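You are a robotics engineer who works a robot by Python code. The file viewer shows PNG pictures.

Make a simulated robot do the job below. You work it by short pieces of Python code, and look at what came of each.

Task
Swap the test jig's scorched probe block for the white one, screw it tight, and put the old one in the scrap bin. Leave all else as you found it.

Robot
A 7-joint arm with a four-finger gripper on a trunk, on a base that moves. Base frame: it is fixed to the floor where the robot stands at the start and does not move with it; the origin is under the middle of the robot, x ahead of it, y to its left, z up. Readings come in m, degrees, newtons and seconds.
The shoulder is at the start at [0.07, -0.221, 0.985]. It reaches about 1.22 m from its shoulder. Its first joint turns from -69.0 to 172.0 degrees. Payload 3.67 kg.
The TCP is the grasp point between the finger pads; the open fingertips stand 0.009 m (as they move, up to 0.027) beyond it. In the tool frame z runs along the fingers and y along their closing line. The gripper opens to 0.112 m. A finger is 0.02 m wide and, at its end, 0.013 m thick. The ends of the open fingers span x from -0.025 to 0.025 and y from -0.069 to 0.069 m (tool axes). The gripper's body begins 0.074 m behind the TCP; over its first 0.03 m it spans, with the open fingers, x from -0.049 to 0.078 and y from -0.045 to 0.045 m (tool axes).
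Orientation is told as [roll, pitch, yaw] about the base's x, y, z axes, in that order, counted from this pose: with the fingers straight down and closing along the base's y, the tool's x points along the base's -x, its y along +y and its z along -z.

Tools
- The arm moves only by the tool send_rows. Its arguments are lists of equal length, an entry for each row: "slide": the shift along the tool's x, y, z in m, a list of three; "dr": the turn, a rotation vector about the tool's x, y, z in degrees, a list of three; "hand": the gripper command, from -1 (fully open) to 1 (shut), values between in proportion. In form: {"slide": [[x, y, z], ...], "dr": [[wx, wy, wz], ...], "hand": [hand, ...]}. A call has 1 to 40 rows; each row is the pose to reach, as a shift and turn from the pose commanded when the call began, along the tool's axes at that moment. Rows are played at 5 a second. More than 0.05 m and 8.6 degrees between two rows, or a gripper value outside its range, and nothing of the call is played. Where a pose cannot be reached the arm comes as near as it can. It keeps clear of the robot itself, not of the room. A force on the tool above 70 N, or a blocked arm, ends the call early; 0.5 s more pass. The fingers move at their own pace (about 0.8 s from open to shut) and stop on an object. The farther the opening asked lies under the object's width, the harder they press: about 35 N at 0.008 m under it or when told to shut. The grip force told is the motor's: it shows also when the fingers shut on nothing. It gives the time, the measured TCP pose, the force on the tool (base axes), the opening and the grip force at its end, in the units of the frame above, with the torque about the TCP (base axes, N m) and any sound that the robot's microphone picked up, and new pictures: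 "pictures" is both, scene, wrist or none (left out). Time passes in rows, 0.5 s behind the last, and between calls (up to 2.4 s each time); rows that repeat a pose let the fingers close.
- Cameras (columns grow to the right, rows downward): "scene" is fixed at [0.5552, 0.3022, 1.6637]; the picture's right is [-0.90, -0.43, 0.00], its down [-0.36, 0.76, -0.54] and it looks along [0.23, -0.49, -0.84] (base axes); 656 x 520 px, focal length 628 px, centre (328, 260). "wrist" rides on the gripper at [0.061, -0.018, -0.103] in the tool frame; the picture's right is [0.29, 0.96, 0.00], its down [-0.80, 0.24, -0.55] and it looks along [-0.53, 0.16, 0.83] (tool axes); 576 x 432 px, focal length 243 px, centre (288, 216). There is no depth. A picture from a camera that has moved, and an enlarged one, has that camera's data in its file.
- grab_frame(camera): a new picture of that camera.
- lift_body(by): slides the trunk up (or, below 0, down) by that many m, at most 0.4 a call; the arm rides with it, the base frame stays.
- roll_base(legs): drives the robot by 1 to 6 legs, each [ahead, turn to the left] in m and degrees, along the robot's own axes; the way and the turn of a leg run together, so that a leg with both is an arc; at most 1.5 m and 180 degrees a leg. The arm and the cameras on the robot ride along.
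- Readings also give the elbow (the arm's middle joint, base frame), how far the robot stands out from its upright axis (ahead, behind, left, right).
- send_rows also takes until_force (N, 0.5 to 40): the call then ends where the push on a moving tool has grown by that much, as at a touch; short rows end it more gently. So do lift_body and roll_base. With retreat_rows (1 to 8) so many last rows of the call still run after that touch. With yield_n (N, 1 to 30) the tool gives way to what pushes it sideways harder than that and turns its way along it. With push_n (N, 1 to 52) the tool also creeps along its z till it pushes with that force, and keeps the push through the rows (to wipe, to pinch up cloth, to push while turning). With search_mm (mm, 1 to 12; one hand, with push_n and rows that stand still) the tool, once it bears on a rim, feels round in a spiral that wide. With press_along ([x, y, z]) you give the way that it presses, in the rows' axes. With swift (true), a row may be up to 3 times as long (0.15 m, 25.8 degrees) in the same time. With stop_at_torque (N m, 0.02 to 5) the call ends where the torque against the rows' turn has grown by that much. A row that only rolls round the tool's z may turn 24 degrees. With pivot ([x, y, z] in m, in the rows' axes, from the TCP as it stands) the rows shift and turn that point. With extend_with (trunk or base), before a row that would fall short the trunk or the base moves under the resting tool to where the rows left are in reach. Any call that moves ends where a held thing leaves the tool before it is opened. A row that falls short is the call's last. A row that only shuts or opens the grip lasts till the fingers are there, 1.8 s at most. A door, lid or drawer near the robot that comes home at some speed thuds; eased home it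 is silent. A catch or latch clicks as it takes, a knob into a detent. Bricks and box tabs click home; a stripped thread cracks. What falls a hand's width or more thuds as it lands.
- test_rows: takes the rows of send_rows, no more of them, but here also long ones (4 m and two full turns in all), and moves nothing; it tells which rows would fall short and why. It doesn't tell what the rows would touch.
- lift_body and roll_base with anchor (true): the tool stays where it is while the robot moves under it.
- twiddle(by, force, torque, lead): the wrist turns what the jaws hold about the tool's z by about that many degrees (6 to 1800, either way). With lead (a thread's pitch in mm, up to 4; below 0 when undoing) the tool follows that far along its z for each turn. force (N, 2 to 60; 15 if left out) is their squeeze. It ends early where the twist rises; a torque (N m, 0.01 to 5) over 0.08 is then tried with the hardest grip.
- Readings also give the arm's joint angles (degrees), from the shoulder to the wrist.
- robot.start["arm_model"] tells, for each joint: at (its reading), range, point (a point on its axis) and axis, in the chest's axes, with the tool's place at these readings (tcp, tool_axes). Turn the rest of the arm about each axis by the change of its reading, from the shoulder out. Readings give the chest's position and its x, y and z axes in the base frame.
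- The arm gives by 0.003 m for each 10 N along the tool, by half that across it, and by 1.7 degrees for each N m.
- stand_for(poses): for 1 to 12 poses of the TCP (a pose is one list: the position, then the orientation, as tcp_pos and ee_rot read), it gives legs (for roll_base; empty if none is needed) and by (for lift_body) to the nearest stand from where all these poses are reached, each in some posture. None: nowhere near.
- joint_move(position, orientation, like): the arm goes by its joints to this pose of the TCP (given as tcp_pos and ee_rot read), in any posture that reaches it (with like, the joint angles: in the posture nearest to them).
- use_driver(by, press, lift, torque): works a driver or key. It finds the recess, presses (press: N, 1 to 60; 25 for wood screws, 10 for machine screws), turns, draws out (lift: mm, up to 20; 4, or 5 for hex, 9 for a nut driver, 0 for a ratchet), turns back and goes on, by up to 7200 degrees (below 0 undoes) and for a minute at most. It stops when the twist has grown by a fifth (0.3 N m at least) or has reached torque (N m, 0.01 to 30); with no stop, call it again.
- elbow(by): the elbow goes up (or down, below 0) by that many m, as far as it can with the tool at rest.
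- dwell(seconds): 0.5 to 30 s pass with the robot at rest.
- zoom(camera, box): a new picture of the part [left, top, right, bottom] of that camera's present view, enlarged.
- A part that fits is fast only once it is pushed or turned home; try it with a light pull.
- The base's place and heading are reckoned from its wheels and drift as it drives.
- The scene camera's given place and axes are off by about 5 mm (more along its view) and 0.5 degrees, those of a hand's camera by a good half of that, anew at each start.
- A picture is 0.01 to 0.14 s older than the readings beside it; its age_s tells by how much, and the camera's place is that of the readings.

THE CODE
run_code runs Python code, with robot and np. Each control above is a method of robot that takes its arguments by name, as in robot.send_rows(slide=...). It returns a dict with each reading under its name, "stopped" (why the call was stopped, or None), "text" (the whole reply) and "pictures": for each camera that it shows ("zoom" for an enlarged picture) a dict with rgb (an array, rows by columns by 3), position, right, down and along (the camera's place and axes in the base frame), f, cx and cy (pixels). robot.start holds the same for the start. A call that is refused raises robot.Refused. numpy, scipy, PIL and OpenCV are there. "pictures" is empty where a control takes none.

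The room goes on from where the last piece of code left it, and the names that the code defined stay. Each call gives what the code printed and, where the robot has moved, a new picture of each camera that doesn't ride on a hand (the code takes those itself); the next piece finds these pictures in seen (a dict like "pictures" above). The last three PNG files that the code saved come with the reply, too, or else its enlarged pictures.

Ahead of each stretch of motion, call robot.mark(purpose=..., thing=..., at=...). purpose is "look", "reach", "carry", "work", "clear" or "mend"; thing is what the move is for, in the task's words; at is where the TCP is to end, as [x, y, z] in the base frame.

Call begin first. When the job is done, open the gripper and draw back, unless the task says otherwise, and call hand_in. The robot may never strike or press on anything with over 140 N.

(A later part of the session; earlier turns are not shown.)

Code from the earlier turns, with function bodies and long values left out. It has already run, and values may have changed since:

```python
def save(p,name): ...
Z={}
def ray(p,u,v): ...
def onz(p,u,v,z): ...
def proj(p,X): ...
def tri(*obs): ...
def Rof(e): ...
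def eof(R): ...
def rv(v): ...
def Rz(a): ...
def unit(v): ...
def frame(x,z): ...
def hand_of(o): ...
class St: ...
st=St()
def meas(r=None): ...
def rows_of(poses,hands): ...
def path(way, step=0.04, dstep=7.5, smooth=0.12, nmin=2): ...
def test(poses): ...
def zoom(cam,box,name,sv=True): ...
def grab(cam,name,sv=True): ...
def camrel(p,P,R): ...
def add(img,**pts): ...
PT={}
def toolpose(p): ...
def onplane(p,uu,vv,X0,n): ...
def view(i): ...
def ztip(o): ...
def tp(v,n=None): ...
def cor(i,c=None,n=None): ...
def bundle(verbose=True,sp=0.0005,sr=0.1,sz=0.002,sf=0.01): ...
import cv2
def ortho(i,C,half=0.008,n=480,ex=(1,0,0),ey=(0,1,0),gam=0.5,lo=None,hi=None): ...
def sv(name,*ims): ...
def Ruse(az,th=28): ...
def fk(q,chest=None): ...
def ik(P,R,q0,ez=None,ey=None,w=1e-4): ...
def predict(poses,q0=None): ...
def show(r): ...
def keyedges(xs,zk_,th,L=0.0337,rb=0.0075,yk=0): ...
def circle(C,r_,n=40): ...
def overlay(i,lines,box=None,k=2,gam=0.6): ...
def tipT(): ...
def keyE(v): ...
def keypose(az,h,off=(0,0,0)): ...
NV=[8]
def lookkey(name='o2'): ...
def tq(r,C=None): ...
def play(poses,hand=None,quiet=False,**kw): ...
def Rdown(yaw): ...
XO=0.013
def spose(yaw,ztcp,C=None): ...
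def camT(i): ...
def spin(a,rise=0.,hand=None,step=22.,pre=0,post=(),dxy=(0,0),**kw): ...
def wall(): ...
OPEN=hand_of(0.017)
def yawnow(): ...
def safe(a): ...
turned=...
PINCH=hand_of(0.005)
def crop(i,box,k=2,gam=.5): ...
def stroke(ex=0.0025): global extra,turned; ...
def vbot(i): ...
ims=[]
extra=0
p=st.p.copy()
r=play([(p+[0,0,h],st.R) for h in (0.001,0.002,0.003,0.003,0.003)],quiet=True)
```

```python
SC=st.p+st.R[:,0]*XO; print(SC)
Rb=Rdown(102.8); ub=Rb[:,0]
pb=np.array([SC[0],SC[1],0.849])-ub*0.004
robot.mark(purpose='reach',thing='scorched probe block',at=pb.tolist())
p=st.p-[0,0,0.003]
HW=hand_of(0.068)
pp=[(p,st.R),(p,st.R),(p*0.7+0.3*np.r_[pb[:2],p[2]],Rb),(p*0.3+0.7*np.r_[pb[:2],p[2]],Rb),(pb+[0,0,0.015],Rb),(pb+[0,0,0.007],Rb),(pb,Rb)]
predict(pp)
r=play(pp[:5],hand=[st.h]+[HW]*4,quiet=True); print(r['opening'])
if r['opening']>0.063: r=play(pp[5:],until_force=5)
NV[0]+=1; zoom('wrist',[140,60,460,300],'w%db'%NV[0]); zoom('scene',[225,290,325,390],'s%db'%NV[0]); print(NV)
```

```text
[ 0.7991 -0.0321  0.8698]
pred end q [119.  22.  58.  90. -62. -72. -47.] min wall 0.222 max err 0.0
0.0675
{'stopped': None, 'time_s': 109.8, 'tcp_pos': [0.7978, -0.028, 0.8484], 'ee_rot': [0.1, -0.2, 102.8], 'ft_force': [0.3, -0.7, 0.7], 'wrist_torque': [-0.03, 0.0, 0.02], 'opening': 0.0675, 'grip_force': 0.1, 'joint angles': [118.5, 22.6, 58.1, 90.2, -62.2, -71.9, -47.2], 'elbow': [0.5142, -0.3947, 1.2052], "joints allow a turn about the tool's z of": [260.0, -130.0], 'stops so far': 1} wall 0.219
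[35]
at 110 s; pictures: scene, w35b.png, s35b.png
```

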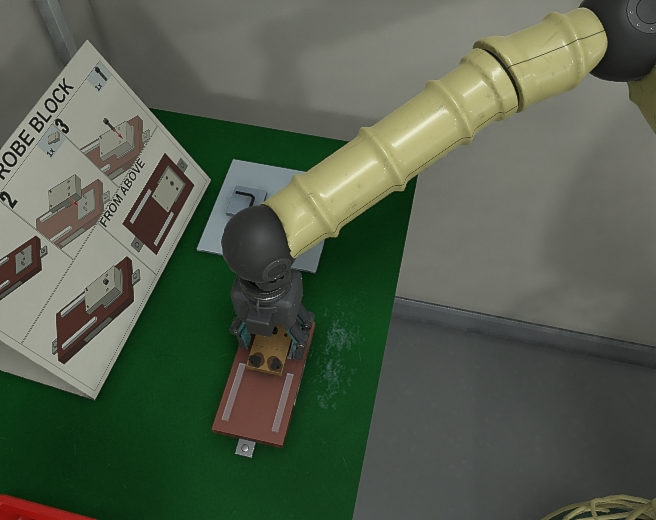

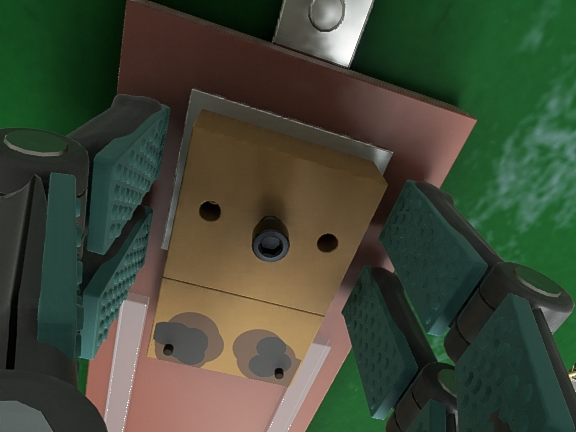

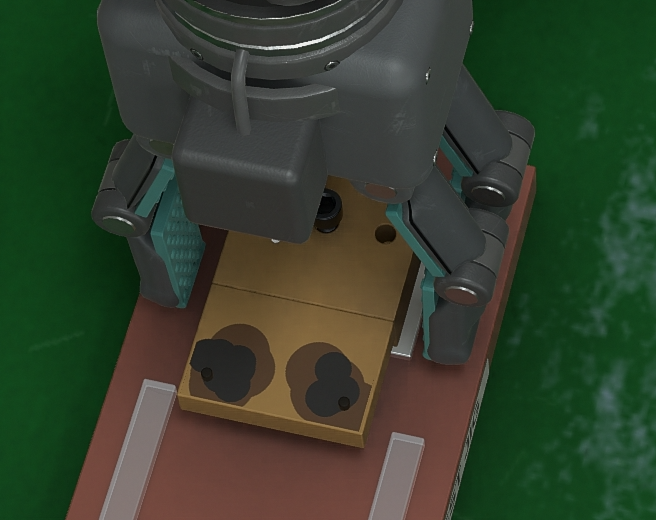

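```python
a_=onz(camT('w35b'),210,211,0.0128); b_=onz(camT('w35b'),327.5,243,0.0128); print(a_,b_,(a_+b_)/2,np.degrees(np.arctan2(*(b_-a_)[:2])))
pb=st.p+Rb[:,1]*((a_+b_)/2)[1]
r=play([(pb,Rb)]*3,hand=[hand_of(0.042)]*3); tq(r)
SEAT=(pb.copy(),Rb.copy())
zoom('wrist',[215,130,375,250],'w36b'); zoom('scene',[225,290,325,390],'s36b',False)
PARK=np.array([0.925,-0.04,0.])
robot.mark(purpose='carry',thing='scorched probe block, set aside',at=[0.925,-0.04,0.833])
r=play([(pb+[0,0,h],Rb) for h in (0.002,0.005,0.009,0.013,0.018,0.023)],until_force=15); tq(r)
zoom('wrist',[215,130,375,250],'w37b',False);zoom('wrist',[140,60,460,300],'w37c'); zoom('scene',[225,290,325,390],'s37b'); NV[0]=37
```

```text
[ 0.0042 -0.0177  0.0128] [0.004  0.0165 0.0128] [ 0.0041 -0.0006  0.0128] -0.173262168584664
{'stopped': None, 'time_s': 110.7, 'tcp_pos': [0.7993, -0.0288, 0.8478], 'ee_rot': [0.0, 0.0, 102.8], 'ft_force': [-0.7, -2.0, 1.3], 'mean force': [-0.71, -2.2, 1.09], 'wrist_torque': [-0.03, -0.02, 0.0], 'opening': 0.052, 'grip_force': 35.0, 'joint angles': [118.6, 22.3, 58.0, 90.1, -62.4, -71.9, -47.1], 'elbow': [0.5095, -0.3893, 1.2051], "joints allow a turn about the tool's z of": [260.0, -130.0], 'stops so far': 1} wall 0.225
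F [-0.71 -2.2   1.09] Ftool [ 1.988   1.1798 -1.09  ] T about screw [-0.0118 -0.0246  0.0026] az 282.8
{'stopped': None, 'time_s': 112.4, 'tcp_pos': [0.7988, -0.0274, 0.8717], 'ee_rot': [0.1, -0.1, 102.8], 'ft_force': [-0.7, -0.3, 0.2], 'wrist_torque': [-0.01, 0.0, 0.0], 'opening': 0.052, 'grip_force': 34.7, 'joint angles': [120.0, 22.3, 58.3, 89.5, -60.9, -73.3, -47.8], 'elbow': [0.5088, -0.3885, 1.2136], "joints allow a turn about the tool's z of": [260.0, -130.0], 'stops so far': 1} wall 0.226
F [-0.7 -0.3  0.2] Ftool [ 0.1371  0.7494 -0.1989] T about screw [ 0.0001 -0.0211  0.0038] az 282.8
at 112 s; pictures: scene, w36b.png, w37c.png, s37b.png
```

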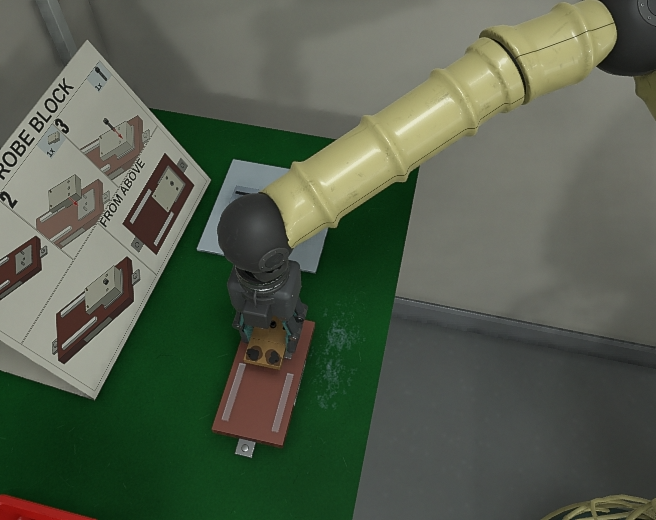

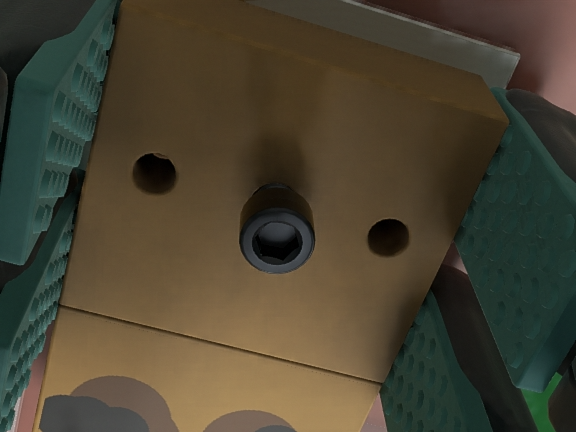

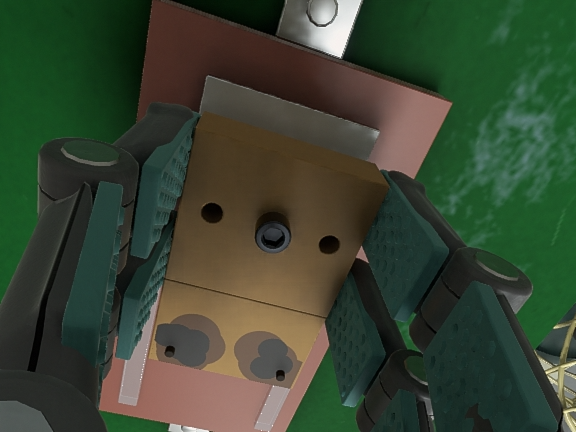

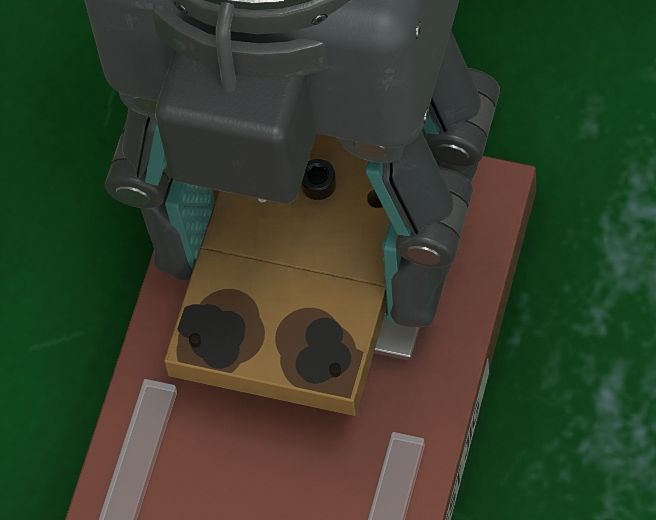

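```python
pk=np.array([0.925,-0.035,0.846])
pp=path([(st.p+[0.01,0,0.012],Rb),(pk+[0,0,0.038],Rb),(pk,Rb)],step=0.025,smooth=0.12)
o=predict(pp); 
if min(x[1] for x in o)>0.14:
    r=play(pp,quiet=True)
    r=play([(pk-[0,0,h],Rb) for h in (0.004,0.008,0.010,0.012,0.0135,0.015,0.0165,0.018,0.02)],until_force=4)
    NV[0]+=1; zoom('wrist',[140,60,460,300],'w%db'%NV[0]); zoom('scene',[235,300,325,385],'s%dj'%NV[0])
```

```text
pred end q [112.  15.  59.  66. -60. -77. -61.] min wall 0.227 max err 0.0
STOPPED stopped in row 9: the force on the tool changed by as much as was asked; the commanded pose now lies on the row's line, as far along as the tool got
{'stopped': "stopped in row 9: the force on the tool changed by as much as was asked; the commanded pose now lies on the row's line, as far along as the tool got", 'time_s': 116.7, 'tcp_pos': [0.9249, -0.0355, 0.8283], 'ee_rot': [0.0, 0.0, 102.8], 'ft_force': [0.3, 0.0, 1.0], 'wrist_torque': [-0.04, -0.07, -0.01], 'opening': 0.052, 'grip_force': 34.8, 'joint angles': [110.7, 15.0, 58.8, 66.1, -60.7, -76.5, -60.8], 'elbow': [0.5517, -0.3256, 1.1491], "joints allow a turn about the tool's z of": [270.0, -110.0], 'stops so far': 1, 'stopped in row 9': "the force on the tool changed by as much as was asked; the commanded pose now lies on the row's line, as far along as the tool got"} wall 0.278
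at 117 s; pictures: scene, w38b.png, s38j.png
```

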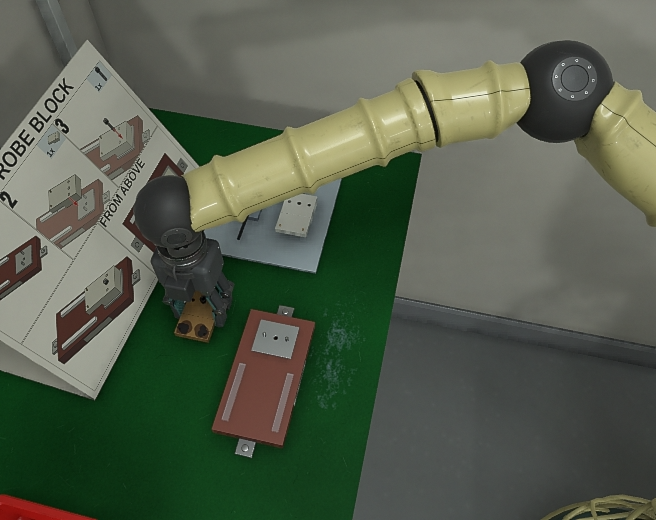

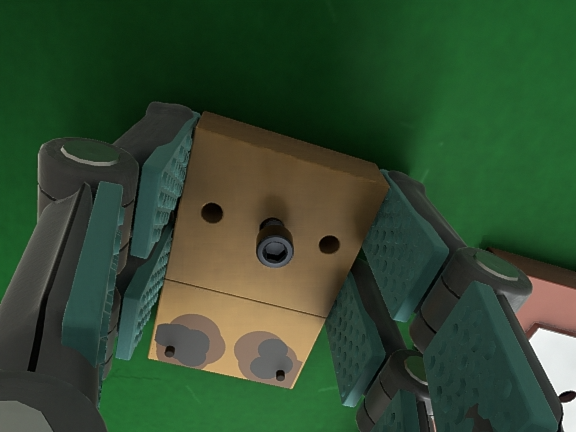

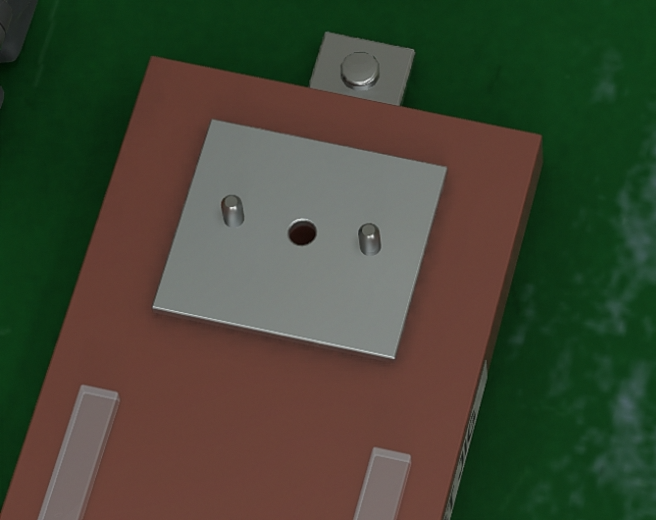

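```python
OLD=(st.p.copy(),st.R.copy())
dW=(PT['wA']-PT['wD'])+(PT['wB']-PT['wC']); yw=np.degrees(np.arctan2(dW[1],dW[0]))+180; Rw=Rdown(yw); pw=PT['wh0']-Rw[:,0]*0.004+[0,0,0.0128]; print(yw,pw)
pp=[(st.p.copy(),st.R.copy())]+path([(st.p+[0,0,0.07],Rb),(pw+[0,0,0.065],Rw),(pw+[0,0,0.022],Rw)],step=0.035,smooth=0.07)
o=predict(pp); test(pp); print(np.array([p for p,R in pp]))
if min(x[1] for x in o)>0.14:
    robot.mark(purpose='reach',thing='white probe block',at=pw.tolist())
    r=play(pp,hand=[HW]*len(pp))
    NV[0]+=1; zoom('wrist',[215,110,375,230],'w%db'%NV[0]); zoom('scene',[150,270,250,360],'s%do'%NV[0])
```

```text
102.90660276347967 [ 0.8776 -0.2638  0.837 ]
pred end q [117.  36.  55.  80. -65. -78. -69.] min wall 0.125 max err 0.0
every row is in reach
[[ 0.925  -0.035   0.8283]
 [ 0.925  -0.035   0.8443]
 [ 0.925  -0.035   0.8732]
 [ 0.9229 -0.0452  0.895 ]
 [ 0.9171 -0.0733  0.8989]
 [ 0.9106 -0.1047  0.8994]
 [ 0.904  -0.1362  0.8999]
 [ 0.8975 -0.1676  0.9004]
 [ 0.891  -0.199   0.9009]
 [ 0.8845 -0.2305  0.9014]
 [ 0.8791 -0.2564  0.8963]
 [ 0.8776 -0.2638  0.875 ]
 [ 0.8776 -0.2638  0.859 ]]
at 117 s; pictures: scene
```

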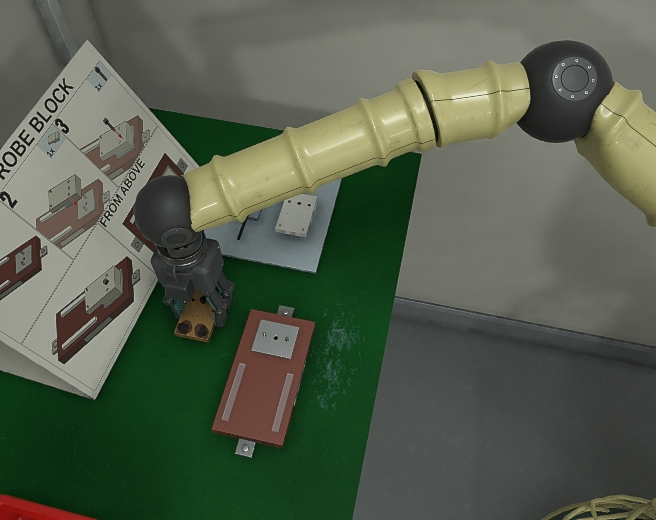

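```python
robot.mark(purpose='reach',thing='white probe block',at=pw.tolist())
r=play(pp,hand=[HW]*len(pp))
NV[0]+=1; zoom('wrist',[215,110,375,230],'w%db'%NV[0]); zoom('scene',[150,270,250,360],'s%do'%NV[0]); print(NV)
```

```text
{'stopped': None, 'time_s': 120.0, 'tcp_pos': [0.8792, -0.265, 0.8615], 'ee_rot': [0.0, 0.0, 102.8], 'ft_force': [-0.3, -0.1, 0.2], 'wrist_torque': [0.01, -0.02, 0.01], 'opening': 0.0675, 'grip_force': 0.1, 'joint angles': [117.6, 35.7, 55.1, 79.5, -64.5, -77.9, -68.7], 'elbow': [0.4677, -0.5006, 1.1696], "joints allow a turn about the tool's z of": [300.0, -100.0], 'stops so far': 1} wall 0.126
[39]
at 120 s; pictures: scene, w39b.png, s39o.png
```

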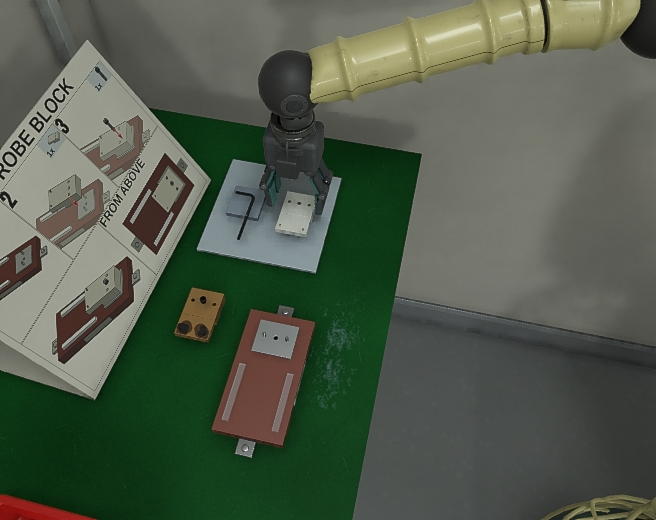

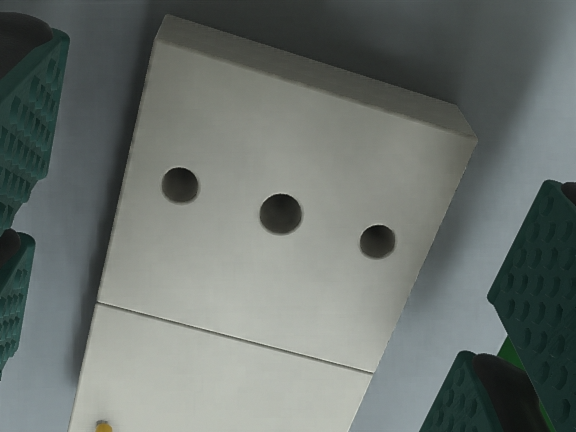

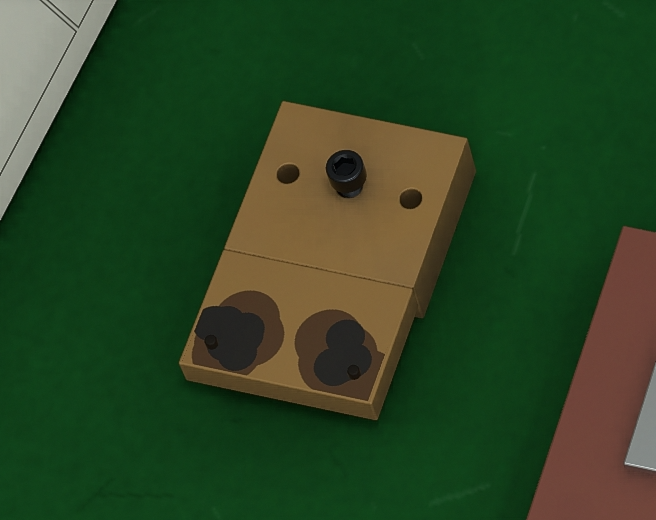

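```python
def holes(i,uv1,uv2,sp=None,z=None):
    q=camT(i)
    if z is None:
        a_,b_=onz(q,*uv1,0.02),onz(q,*uv2,0.02); z=q['position'][2]+(0.02-q['position'][2])*sp/np.linalg.norm(a_-b_)
    a_,b_=onz(q,*uv1,z),onz(q,*uv2,z); return (a_+b_)/2,np.degrees(np.arctan2(*(b_-a_)[:2])),np.linalg.norm(a_-b_)
ref=holes('w36b',(154.5,173.5),(388.5,238),z=0.0128); print(ref)
now=holes('w39b',(180.5,185.5),(378,242),sp=ref[2]); print(now)
pw=st.p+st.R@(now[0]-ref[0]); print(pw)
pp=[(pw+[0,0,h],Rw) for h in (0.016,0.008,0.003,0)]
r=play(pp,until_force=5,quiet=True)
if not r['stopped']:
    r=play([(pw,Rw)]*3,hand=[hand_of(0.042)]*3)
NV[0]+=1; zoom('wrist',[215,130,375,250],'w%db'%NV[0])
```

```text
(array([0.0037, 0.0001, 0.0128]), np.float64(-0.3952792460622982), np.float64(0.0341804563824556))
(array([0.0028, 0.0019, 0.0388]), np.float64(-0.25271829129013607), np.float64(0.0341804563824556))
[ 0.8757 -0.2633  0.833 ]
{'stopped': None, 'time_s': 122.4, 'tcp_pos': [0.8763, -0.2636, 0.8361], 'ee_rot': [0.0, -0.1, 102.8], 'ft_force': [0.6, -0.6, 0.0], 'mean force': [0.11, -0.31, 0.33], 'wrist_torque': [0.0, -0.07, -0.06], 'opening': 0.052, 'grip_force': 35.0, 'joint angles': [116.7, 35.9, 54.0, 80.6, -65.1, -75.5, -68.1], 'elbow': [0.4699, -0.5028, 1.1602], "joints allow a turn about the tool's z of": [300.0, -100.0], 'stops so far': 1} wall 0.123
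at 122 s; pictures: scene, w40b.png
```

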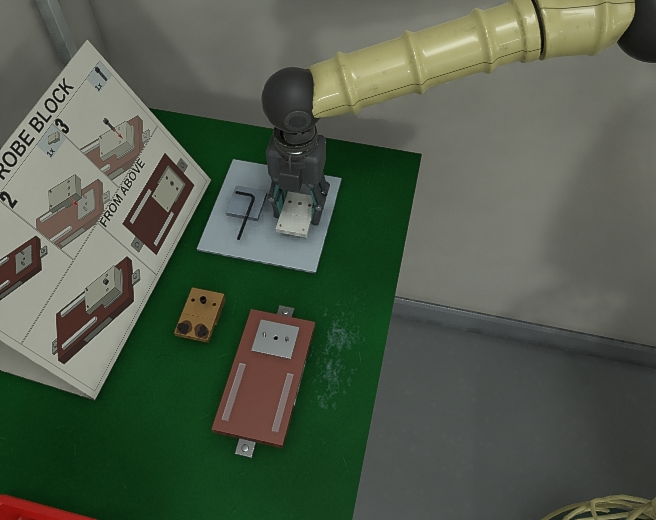

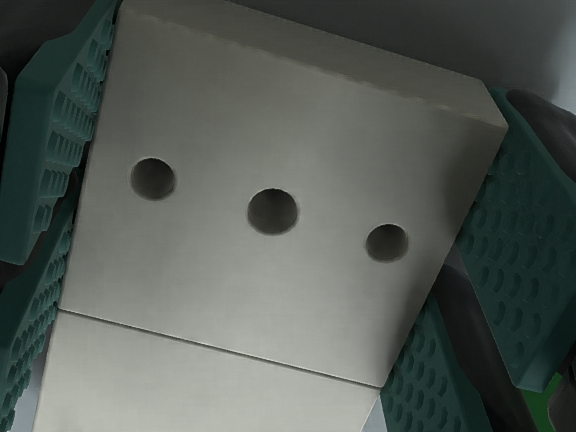

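```python
now=holes('w40b',(153,178.5),(387,243),sp=ref[2]); print(now)
st.p=st.p+[0.0005,0,0.0027]
ps=SEAT[0]+Rb@(ref[0]-now[0]); print(ps)
pp=path([(st.p+[0,0,0.05],Rw),(ps+[0,0,0.04],Rb),(ps+[0,0,0.023],Rb)],step=0.03,smooth=0.08)
o=predict(pp)
if min(x[1] for x in o)>0.11:
    robot.mark(purpose='carry',thing='white probe block onto the dowels',at=ps.tolist())
    r=play(pp)
    zoom('wrist',[140,60,460,300],'w41c'); zoom('scene',[225,290,325,390],'s41b'); NV[0]=41
def shift(i,j,box,m=14):
    A=cv2.cvtColor(np.asarray(Z[i]['rgb']).astype(np.uint8),cv2.COLOR_RGB2GRAY).astype(np.float32); B=cv2.cvtColor(np.asarray(Z[j]['rgb']).astype(np.uint8),cv2.COLOR_RGB2GRAY).astype(np.float32)
    B=cv2.copyMakeBorder(B,m,m,m,m,cv2.BORDER_REPLICATE)
    T=A[box[1]:box[3],box[0]:box[2]]; S_=B[box[1]:box[3]+2*m,box[0]:box[2]+2*m]; c=cv2.matchTemplate(S_,T,cv2.TM_CCOEFF_NORMED)
    c2=cv2.resize(c,None,fx=10,fy=10,interpolation=cv2.INTER_CUBIC); v,u_=np.unravel_index(c2.argmax(),c2.shape); return np.array([(u_+.5)/10-.5-m,(v+.5)/10-.5-m]),c.max()
for box in [(195,65,225,92),(362,118,392,145),(430,85,465,118),(265,5,365,65)]: print(shift('w37c','w41c',box))
```

```text
(array([0.0031, 0.0001, 0.0124]), np.float64(-0.4572637742831174), np.float64(0.0341804563824556))
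[ 0.7989 -0.0287  0.8486]
pred end q [120.  23.  58.  90. -61. -73. -48.] min wall 0.125 max err 0.0
{'stopped': None, 'time_s': 125.4, 'tcp_pos': [0.7986, -0.0297, 0.8705], 'ee_rot': [0.0, 0.0, 102.8], 'ft_force': [0.1, 0.2, -1.6], 'wrist_torque': [0.0, 0.02, -0.02], 'opening': 0.052, 'grip_force': 35.3, 'joint angles': [119.9, 22.4, 58.6, 89.5, -61.2, -73.4, -47.7], 'elbow': [0.5053, -0.392, 1.2152], "joints allow a turn about the tool's z of": [260.0, -130.0], 'stops so far': 1} wall 0.223
(array([-1.15,  2.05]), np.float32(0.9663053))
(array([-0.65,  1.85]), np.float32(0.96824586))
(array([-0.45,  1.85]), np.float32(0.9925439))
(array([-0.75,  1.85]), np.float32(0.98895365))
at 125 s; pictures: scene, w41c.png, s41b.png
```

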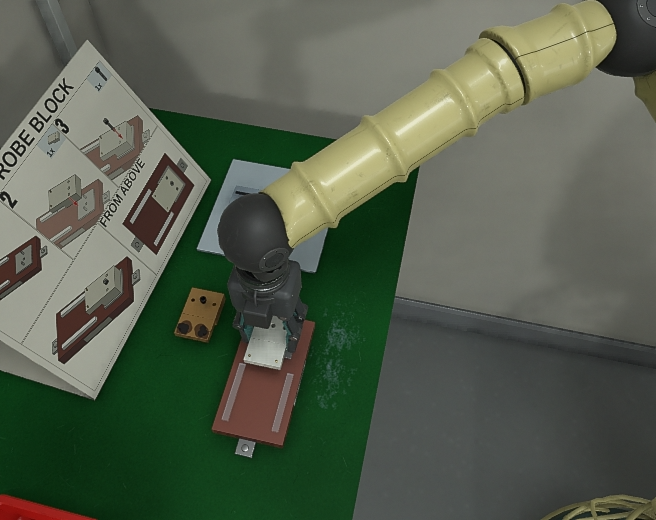

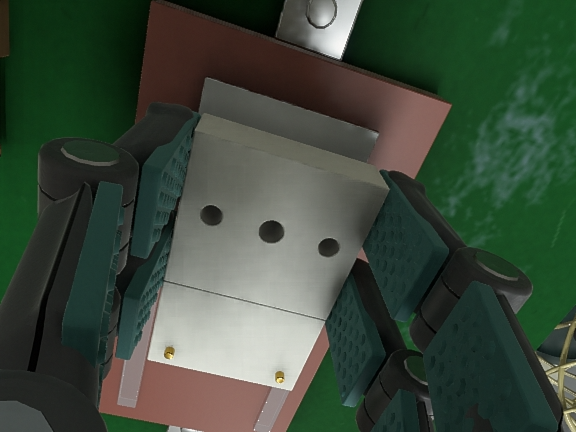

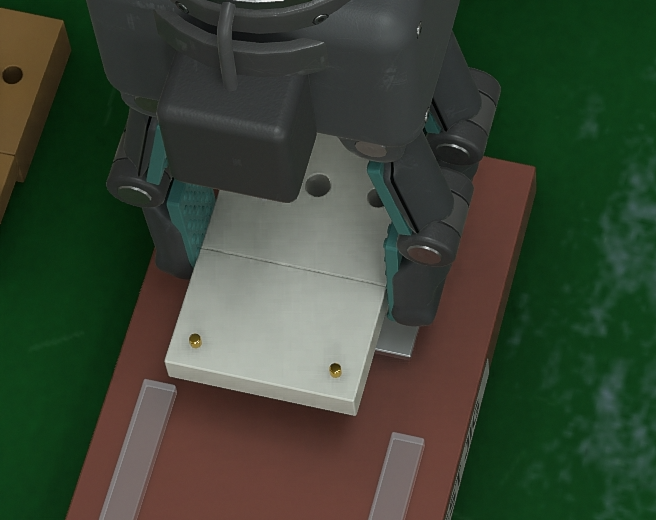

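```python
ps2=ps+[-0.0001,-0.0002,0]
r=play([(ps2+[0,0,h],Rb) for h in (0.018,0.013,0.010,0.0075,0.005,0.003,0.001,-0.0005,-0.002,-0.0035)],until_force=9)
print(st.p-ps)
zoom('wrist',[215,130,375,250],'w42b'); zoom('scene',[225,290,325,390],'s42b'); NV[0]=42
print(shift('w36b','w42b',(490,30,540,75)))
sv('o1',crop('s36b',(160,280,460,470),2,.8),crop('s42b',(160,280,460,470),2,.8))
```

```text
{'stopped': None, 'time_s': 127.6, 'tcp_pos': [0.799, -0.0309, 0.8468], 'ee_rot': [-0.2, 0.0, 102.9], 'ft_force': [0.4, -2.5, 5.1], 'wrist_torque': [0.02, -0.02, -0.03], 'opening': 0.052, 'grip_force': 34.4, 'joint angles': [118.4, 22.6, 58.2, 90.3, -62.8, -71.8, -46.9], 'elbow': [0.5109, -0.392, 1.2003], "joints allow a turn about the tool's z of": [260.0, -130.0], 'stops so far': 1} wall 0.222
[-0.0001 -0.0002 -0.0035]
(array([-1.05,  6.75]), np.float32(0.93162304))
at 128 s; pictures: scene, w42b.png, s42b.png, o1.png
```

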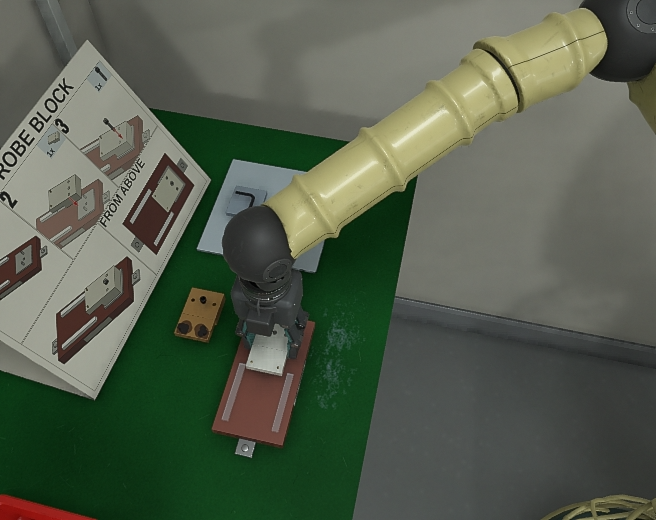

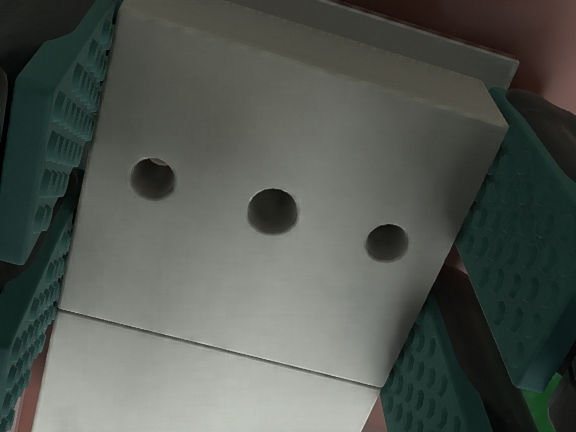

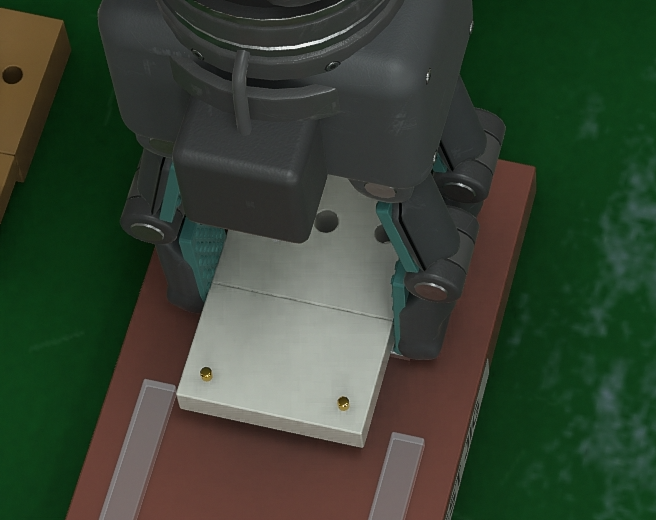

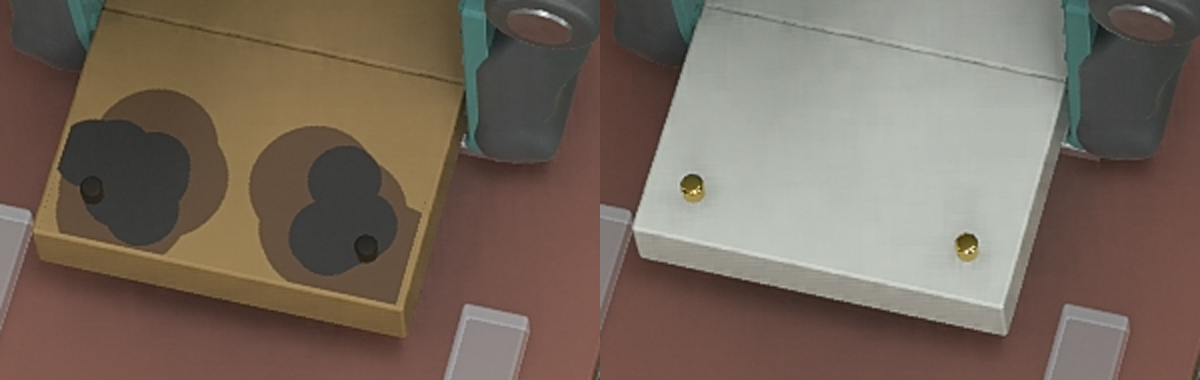

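```python
q=cor('s39o'); a_,b_=onz(q,288,173,0.8158),onz(q,411,199,0.8158); OC=(a_+b_)/2; print(OC,OLD[0]+OLD[1]@ref[0])
top=onplane(q,345.5,167,OC,unit([OC[0]-0.555,OC[1]-0.302,0])); print(top)
SO=np.r_[(OLD[0]+OLD[1]@ref[0])[:2],0.829]
hv=spose(102.8,0.829+0.031,SO)
p0=st.p+[0,0,0.002]
pp=[(p0,Rb)]+path([(st.p+[0,0,0.042],Rb),(hv[0]+[0,0,0.025],Rb),hv],step=0.025,smooth=0.08)
o=predict(pp); n=len(pp)
hands=[HW]*4+list(np.linspace(HW,hand_of(0.019),n-5))+[hand_of(0.019)]
robot.mark(purpose='reach',thing='screw in the old block',at=spose(102.8,0.847,SO)[0].tolist())
r=play(pp,hand=hands)
zoom('wrist',[250,110,370,200],'w43s'); zoom('scene',[235,300,325,385],'s43j'); NV[0]=43
```

```text
[ 0.9277 -0.0393  0.8158] [ 0.9257 -0.0386  0.8155]
[ 0.9273 -0.0398  0.8257]
pred end q [112.  14.  60.  65. -60. -79. -61.] min wall 0.222 max err 0.0
{'stopped': None, 'time_s': 130.0, 'tcp_pos': [0.9233, -0.0267, 0.8584], 'ee_rot': [0.1, -0.4, 102.8], 'ft_force': [0.0, -0.4, 0.1], 'wrist_torque': [-0.02, -0.04, 0.0], 'opening': 0.0195, 'grip_force': 0.0, 'joint angles': [112.1, 14.3, 59.4, 65.4, -59.4, -78.2, -60.8], 'elbow': [0.5503, -0.3202, 1.1614], "joints allow a turn about the tool's z of": [270.0, -110.0], 'stops so far': 1} wall 0.283
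at 130 s; pictures: scene, w43s.png, s43j.png
```

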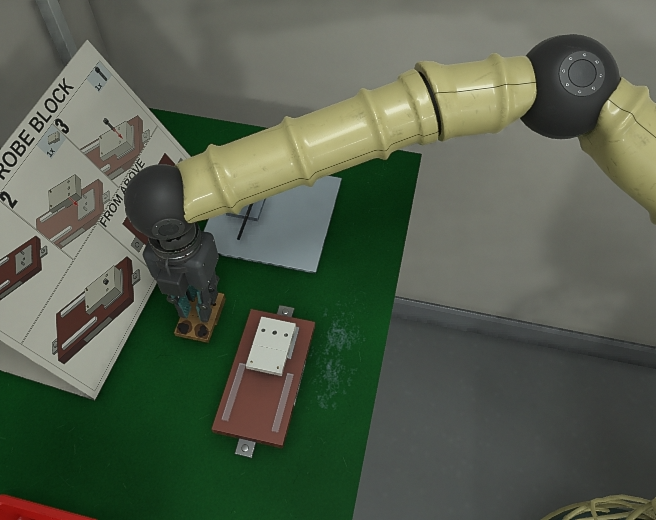

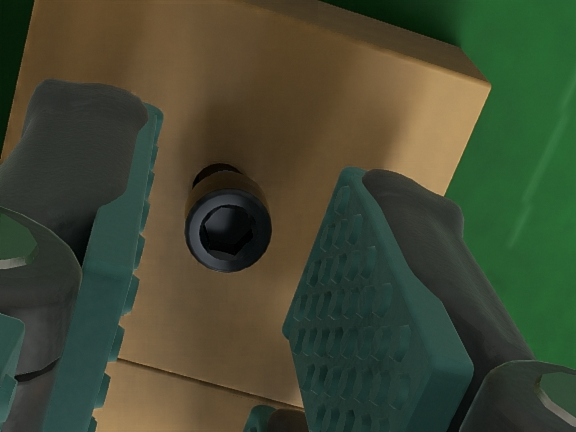

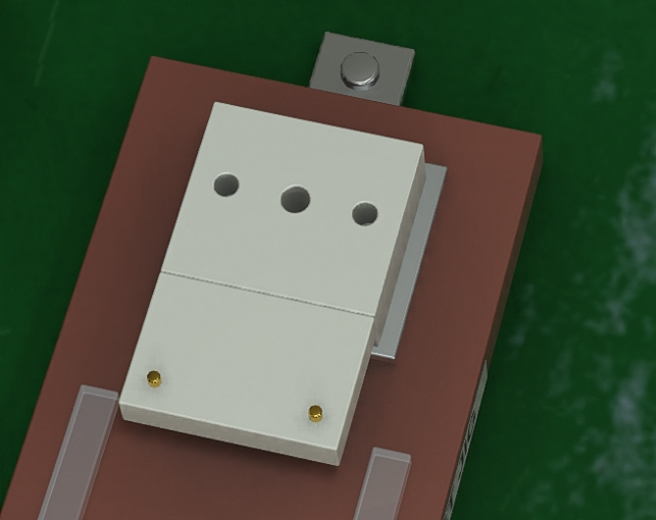

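```python
t_=onz(camT('w43s'),228,230,0.0297); h_=onz(camT('w43s'),217.5,189,0.043); print(t_,h_)
c_=t_*0.6+h_*0.4
pg_=st.p+st.R@np.array([c_[0]-XO,c_[1],0.0297-0.018])
r=play([(pg_+[0,0,h],Rb) for h in (0.008,0.003,0)],until_force=4,quiet=True)
if not r['stopped']:
    r=play([(pg_,Rb)]*2,hand=[hand_of(0.003)]*2)
    zoom('wrist',[250,110,370,200],'w44s',False)
    robot.mark(purpose='carry',thing='screw into the white block',at=spose(195,0.866)[0].tolist())
    zc=pg_[2]+0.052
    pp=path([(pg_+[0,0,0.03],Rb),(pg_+[0,0,0.056],Rb),spose(195,zc+0.004),spose(195,zc-0.006)],step=0.015,smooth=0.05)
    o=predict(pp); print(np.array([p+R[:,0]*XO for p,R in pp]))
    r=play(pp[:4],quiet=True); rest=pp[4:]
    zoom('wrist',[250,110,370,200],'w45s'); zoom('scene',[160,250,240,330],'s45s'); NV[0]=45
```

```text
[0.0134 0.0009 0.0297] [0.0134 0.     0.043 ]
{'stopped': None, 'time_s': 132.1, 'tcp_pos': [0.9229, -0.026, 0.8486], 'ee_rot': [0.0, 0.0, 102.8], 'ft_force': [-0.2, 0.6, -0.3], 'mean force': [-0.02, 0.09, 0.18], 'wrist_torque': [0.02, -0.01, -0.01], 'opening': 0.0101, 'grip_force': 24.6, 'joint angles': [111.9, 14.3, 58.8, 66.1, -59.7, -77.2, -60.5], 'elbow': [0.5506, -0.3193, 1.1586], "joints allow a turn about the tool's z of": [270.0, -110.0], 'stops so far': 1} wall 0.284
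pred end q [ 114.   27.   70.   91.  -68.  -82. -136.] min wall 0.189 max err 0.0
[[ 0.9253 -0.0392  0.8558]
 [ 0.9253 -0.0392  0.8692]
 [ 0.9253 -0.0392  0.8841]
 [ 0.9244 -0.0392  0.8978]
 [ 0.9191 -0.0394  0.904 ]
 [ 0.9099 -0.0395  0.9043]
 [ 0.9004 -0.0394  0.9043]
 [ 0.8908 -0.0391  0.9043]
 [ 0.881  -0.0387  0.9043]
 [ 0.8711 -0.0381  0.9043]
 [ 0.861  -0.0374  0.9043]
 [ 0.8507 -0.0366  0.9043]
 [ 0.8402 -0.0357  0.9043]
 [ 0.8295 -0.0347  0.9043]
 [ 0.8185 -0.0338  0.9043]
 [ 0.8075 -0.0328  0.9042]
 [ 0.7998 -0.0321  0.9008]
 [ 0.7991 -0.0321  0.8943]]
at 133 s; pictures: scene, w45s.png, s45s.png
```

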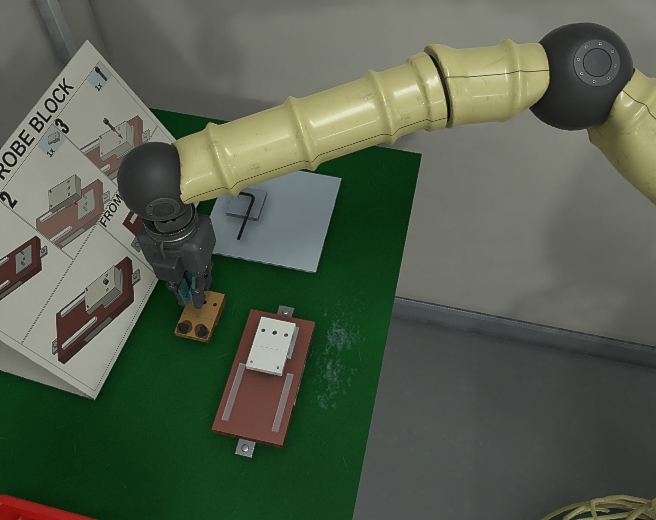

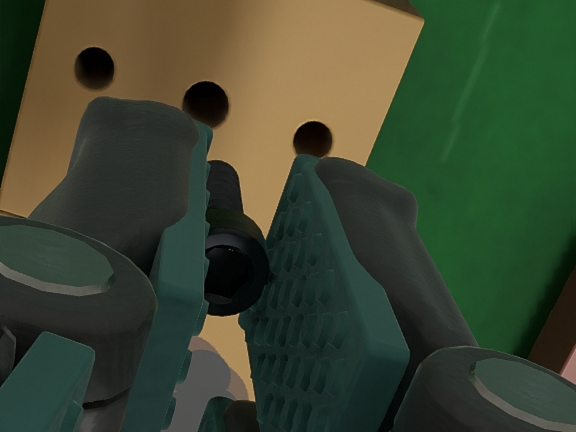

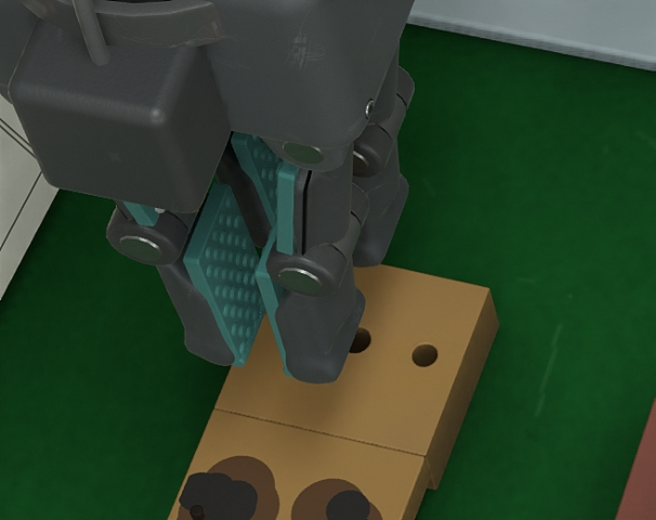

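```python
q=camT('w45s'); print(onz(q,217,183,0.0495),onz(q,223,273,0.0185))
r=play(rest)
zoom('wrist',[250,110,370,200],'w46s'); NV[0]=46
sv('o1',crop('w46s',(150,100,310,330),3,.6))
```

```text
[0.0122 0.0005 0.0495] [0.0127 0.0002 0.0185]
{'stopped': None, 'time_s': 136.6, 'tcp_pos': [0.7862, -0.0348, 0.8933], 'ee_rot': [0.0, 0.1, -165.0], 'ft_force': [-0.1, 0.1, 0.8], 'wrist_torque': [0.03, -0.01, 0.02], 'opening': 0.0101, 'grip_force': 23.9, 'joint angles': [114.5, 26.9, 70.0, 91.4, -68.4, -81.7, -135.8], 'elbow': [0.5134, -0.4229, 1.1723], "joints allow a turn about the tool's z of": [360.0, -40.0], 'stops so far': 1} wall 0.191
at 137 s; pictures: scene, w46s.png, o1.png
```

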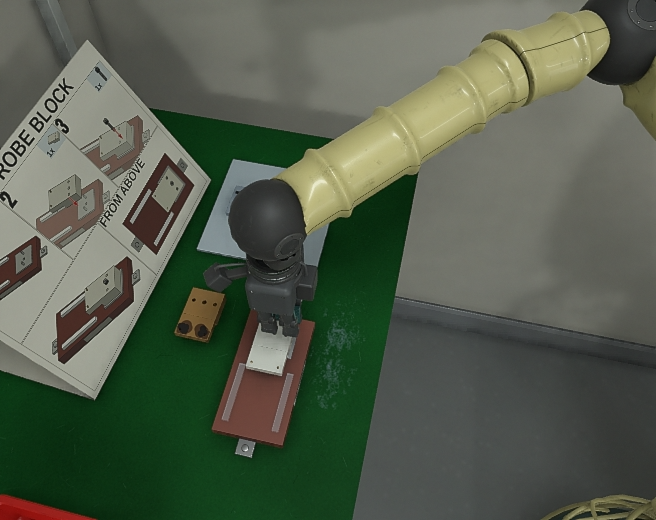

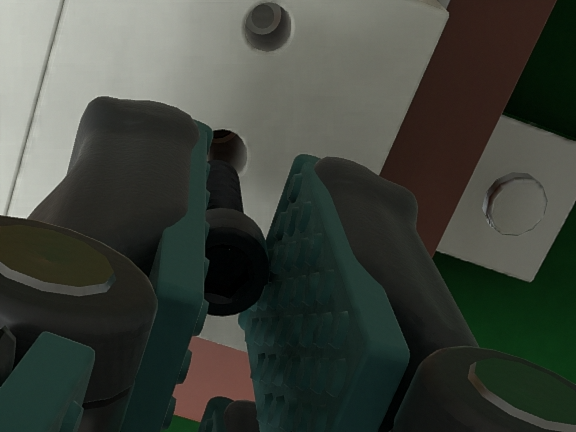

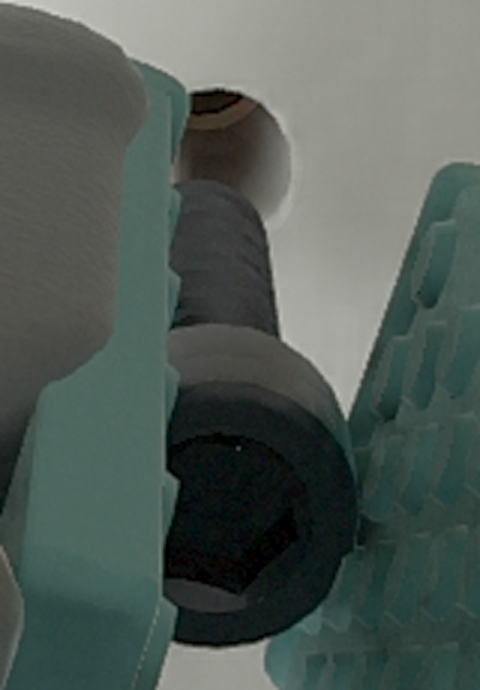

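```python
q=camT('w46s'); hT=onz(q,223,154,0.058); tT=onz(q,215.5,183,0.049); print(hT,tT,onz(q,269,26,0.058))
d=st.R@np.r_[(hT-tT)[:2],0]; print(d)
p0=st.p+d; R_=st.R.copy()
r=play([(p0-[0,0,h],R_) for h in (0.003,0.006,0.009,0.012,0.016,0.020,0.023,0.025,0.027,0.0285,0.030,0.0315)],until_force=3)
print(st.p)
zoom('wrist',[250,110,370,200],'w47s'); NV[0]=47
```

```text
[0.0135 0.0012 0.058 ] [0.0123 0.0003 0.049 ] [0.0304 0.0018 0.058 ]
[ 0.0014 -0.0005  0.    ]
STOPPED stopped in row 12: the force on the tool changed by as much as was asked; the commanded pose now lies on the row's line, as far along as the tool got
{'stopped': "stopped in row 12: the force on the tool changed by as much as was asked; the commanded pose now lies on the row's line, as far along as the tool got", 'time_s': 139.5, 'tcp_pos': [0.7871, -0.0362, 0.8642], 'ee_rot': [0.0, 0.1, -165.1], 'ft_force': [-0.2, 2.0, 0.6], 'wrist_torque': [-0.03, 0.02, 0.03], 'opening': 0.0101, 'grip_force': 24.2, 'joint angles': [112.7, 27.1, 69.4, 92.1, -70.1, -80.0, -135.3], 'elbow': [0.516, -0.4289, 1.1574], "joints allow a turn about the tool's z of": [360.0, -40.0], 'stops so far': 1, 'stopped in row 12': "the force on the tool changed by as much as was asked; the commanded pose now lies on the row's line, as far along as the tool got"} wall 0.185
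[ 0.788  -0.036   0.8642]
at 140 s; pictures: scene, w47s.png
```

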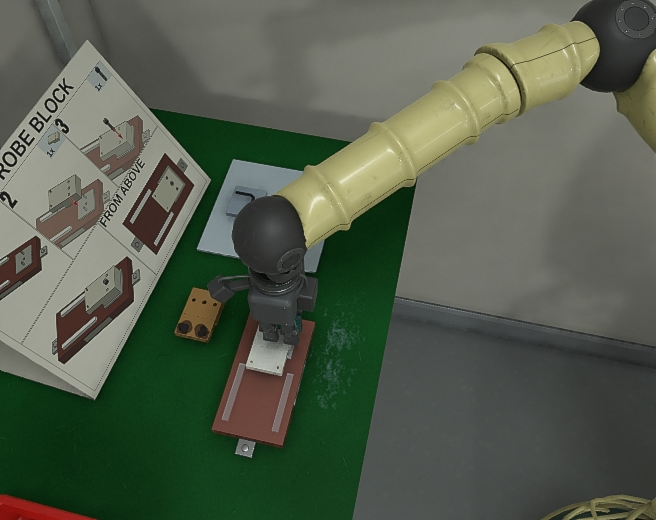

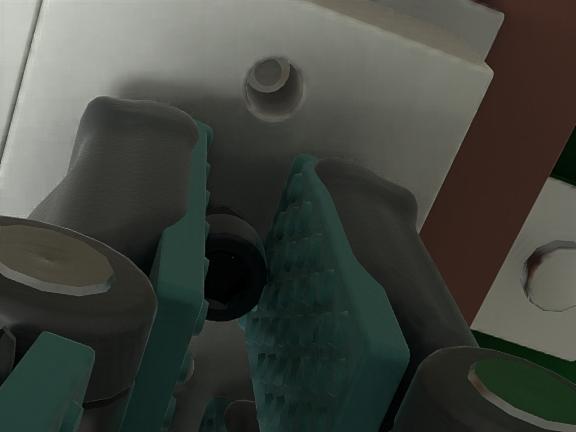

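```python
robot.mark(purpose='work',thing='run the screw in by hand',at=spose(-135,0.8637)[0].tolist())
r=spin(-330,rise=-0.0009,dxy=(-0.0008,0.0004),step=16,stop_at_torque=0.2); tin=330
zoom('wrist',[250,110,370,200],'w48s'); NV[0]=48
```

```text
t 144.3 F [0.0, 1.0, 1.4] None T [0.01, -0.05, 0.0] o 0.0101 24.1 rot [0.0, 0.0, -135.2] q [141.1, -3.9, 15.9, 91.8, -8.8, -50.0, 155.8] wall 0.453 dp [ 0.0014 -0.0007 -0.0002] []
at 144 s; pictures: scene, w48s.png
```

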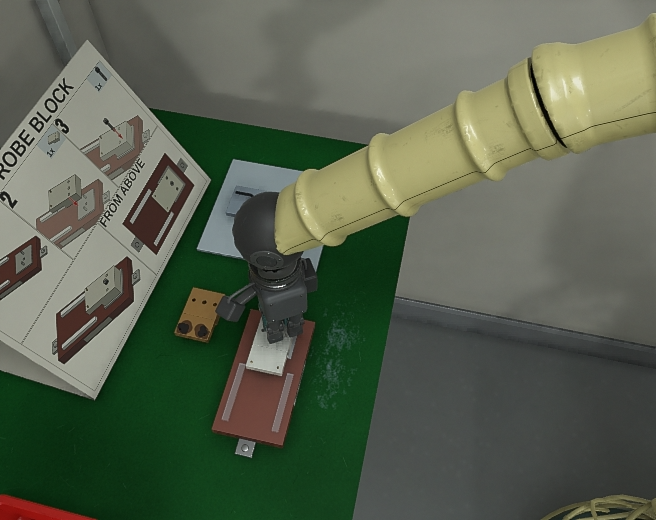

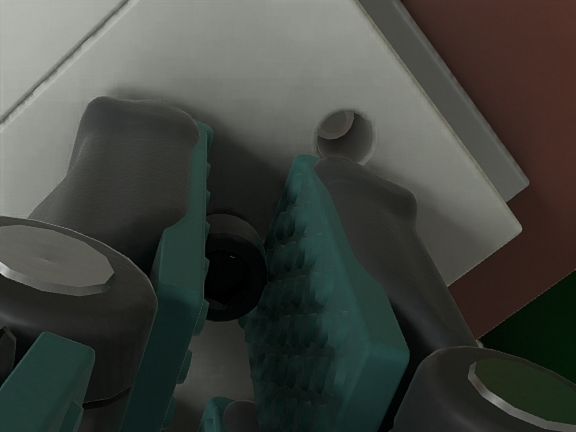

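```python
ims=[]
def strokein(tqs=0.2,step=22):
    global tin
    if not safe(330): return None
    r=spin(330,hand=OPEN,pre=1,rise=0.8645-st.p[2])
    NV[0]+=1; zoom('wrist',[250,110,370,200],'w%ds'%NV[0],False); ims.append(crop('w%ds'%NV[0],(150,40,330,340),2))
    if r['stopped']: return r
    r=spin(-330,rise=-0.0009,hand=PINCH,pre=2,stop_at_torque=tqs,step=step); tin+=330
    return r
for k in range(3):
    r=strokein()
    if r is None or r['stopped']: break
print(tin); sv('o1',*ims)
```

```text
pred end q [ 112.   27.   70.   92.  -70.  -80. -135.] min wall 0.186 max err 0.0
t 148.5 F [0.0, 0.7, 0.4] None T [0.0, 0.0, 0.03] o 0.0169 0.1 rot [0.1, 0.0, -165.0] q [112.7, 27.0, 69.3, 92.0, -70.1, -80.0, -135.5] wall 0.184 dp [ 0.0007 -0.0003 -0.0022] []
t 152.7 F [-1.2, 2.0, -0.9] None T [0.06, 0.09, 0.03] o 0.0099 22.2 rot [0.0, 0.3, -135.2] q [141.3, -4.2, 15.6, 91.9, -8.3, -49.7, 155.4] wall 0.457 dp [-0.001  -0.0004 -0.0007] []
pred end q [ 113.   27.   69.   92.  -70.  -80. -136.] min wall 0.187 max err 0.0
t 156.8 F [0.3, -0.4, 0.7] None T [0.0, 0.0, 0.0] o 0.0161 0.0 rot [0.0, 0.2, -164.7] q [113.2, 26.9, 68.8, 92.1, -69.6, -79.6, -135.8] wall 0.185 dp [ 0.0003 -0.0004 -0.0008] []
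t 161.1 F [2.1, -0.5, -1.1] None T [0.01, -0.07, -0.02] o 0.0101 22.2 rot [-0.2, -0.2, -135.2] q [141.1, -3.8, 16.2, 91.6, -9.1, -50.4, 155.9] wall 0.45 dp [-0.0004 -0.0004  0.0004] []
pred end q [ 112.   27.   70.   92.  -70.  -80. -135.] min wall 0.185 max err 0.0
t 165.2 F [0.0, 0.5, 0.7] None T [-0.03, -0.01, 0.01] o 0.0175 0.1 rot [0.1, 0.1, -164.9] q [112.6, 27.2, 69.5, 92.3, -70.2, -79.9, -135.3] wall 0.184 dp [-0.0001 -0.0008 -0.0003] []
t 169.5 F [-3.5, -0.8, -0.2] None T [-0.08, 0.11, 0.02] o 0.0101 16.7 rot [-0.3, -0.1, -135.3] q [141.0, -3.9, 16.1, 91.6, -9.0, -50.4, 156.1] wall 0.45 dp [-0.0004 -0.0006 -0.0014] []
1320
at 170 s; pictures: scene, o1.png
```

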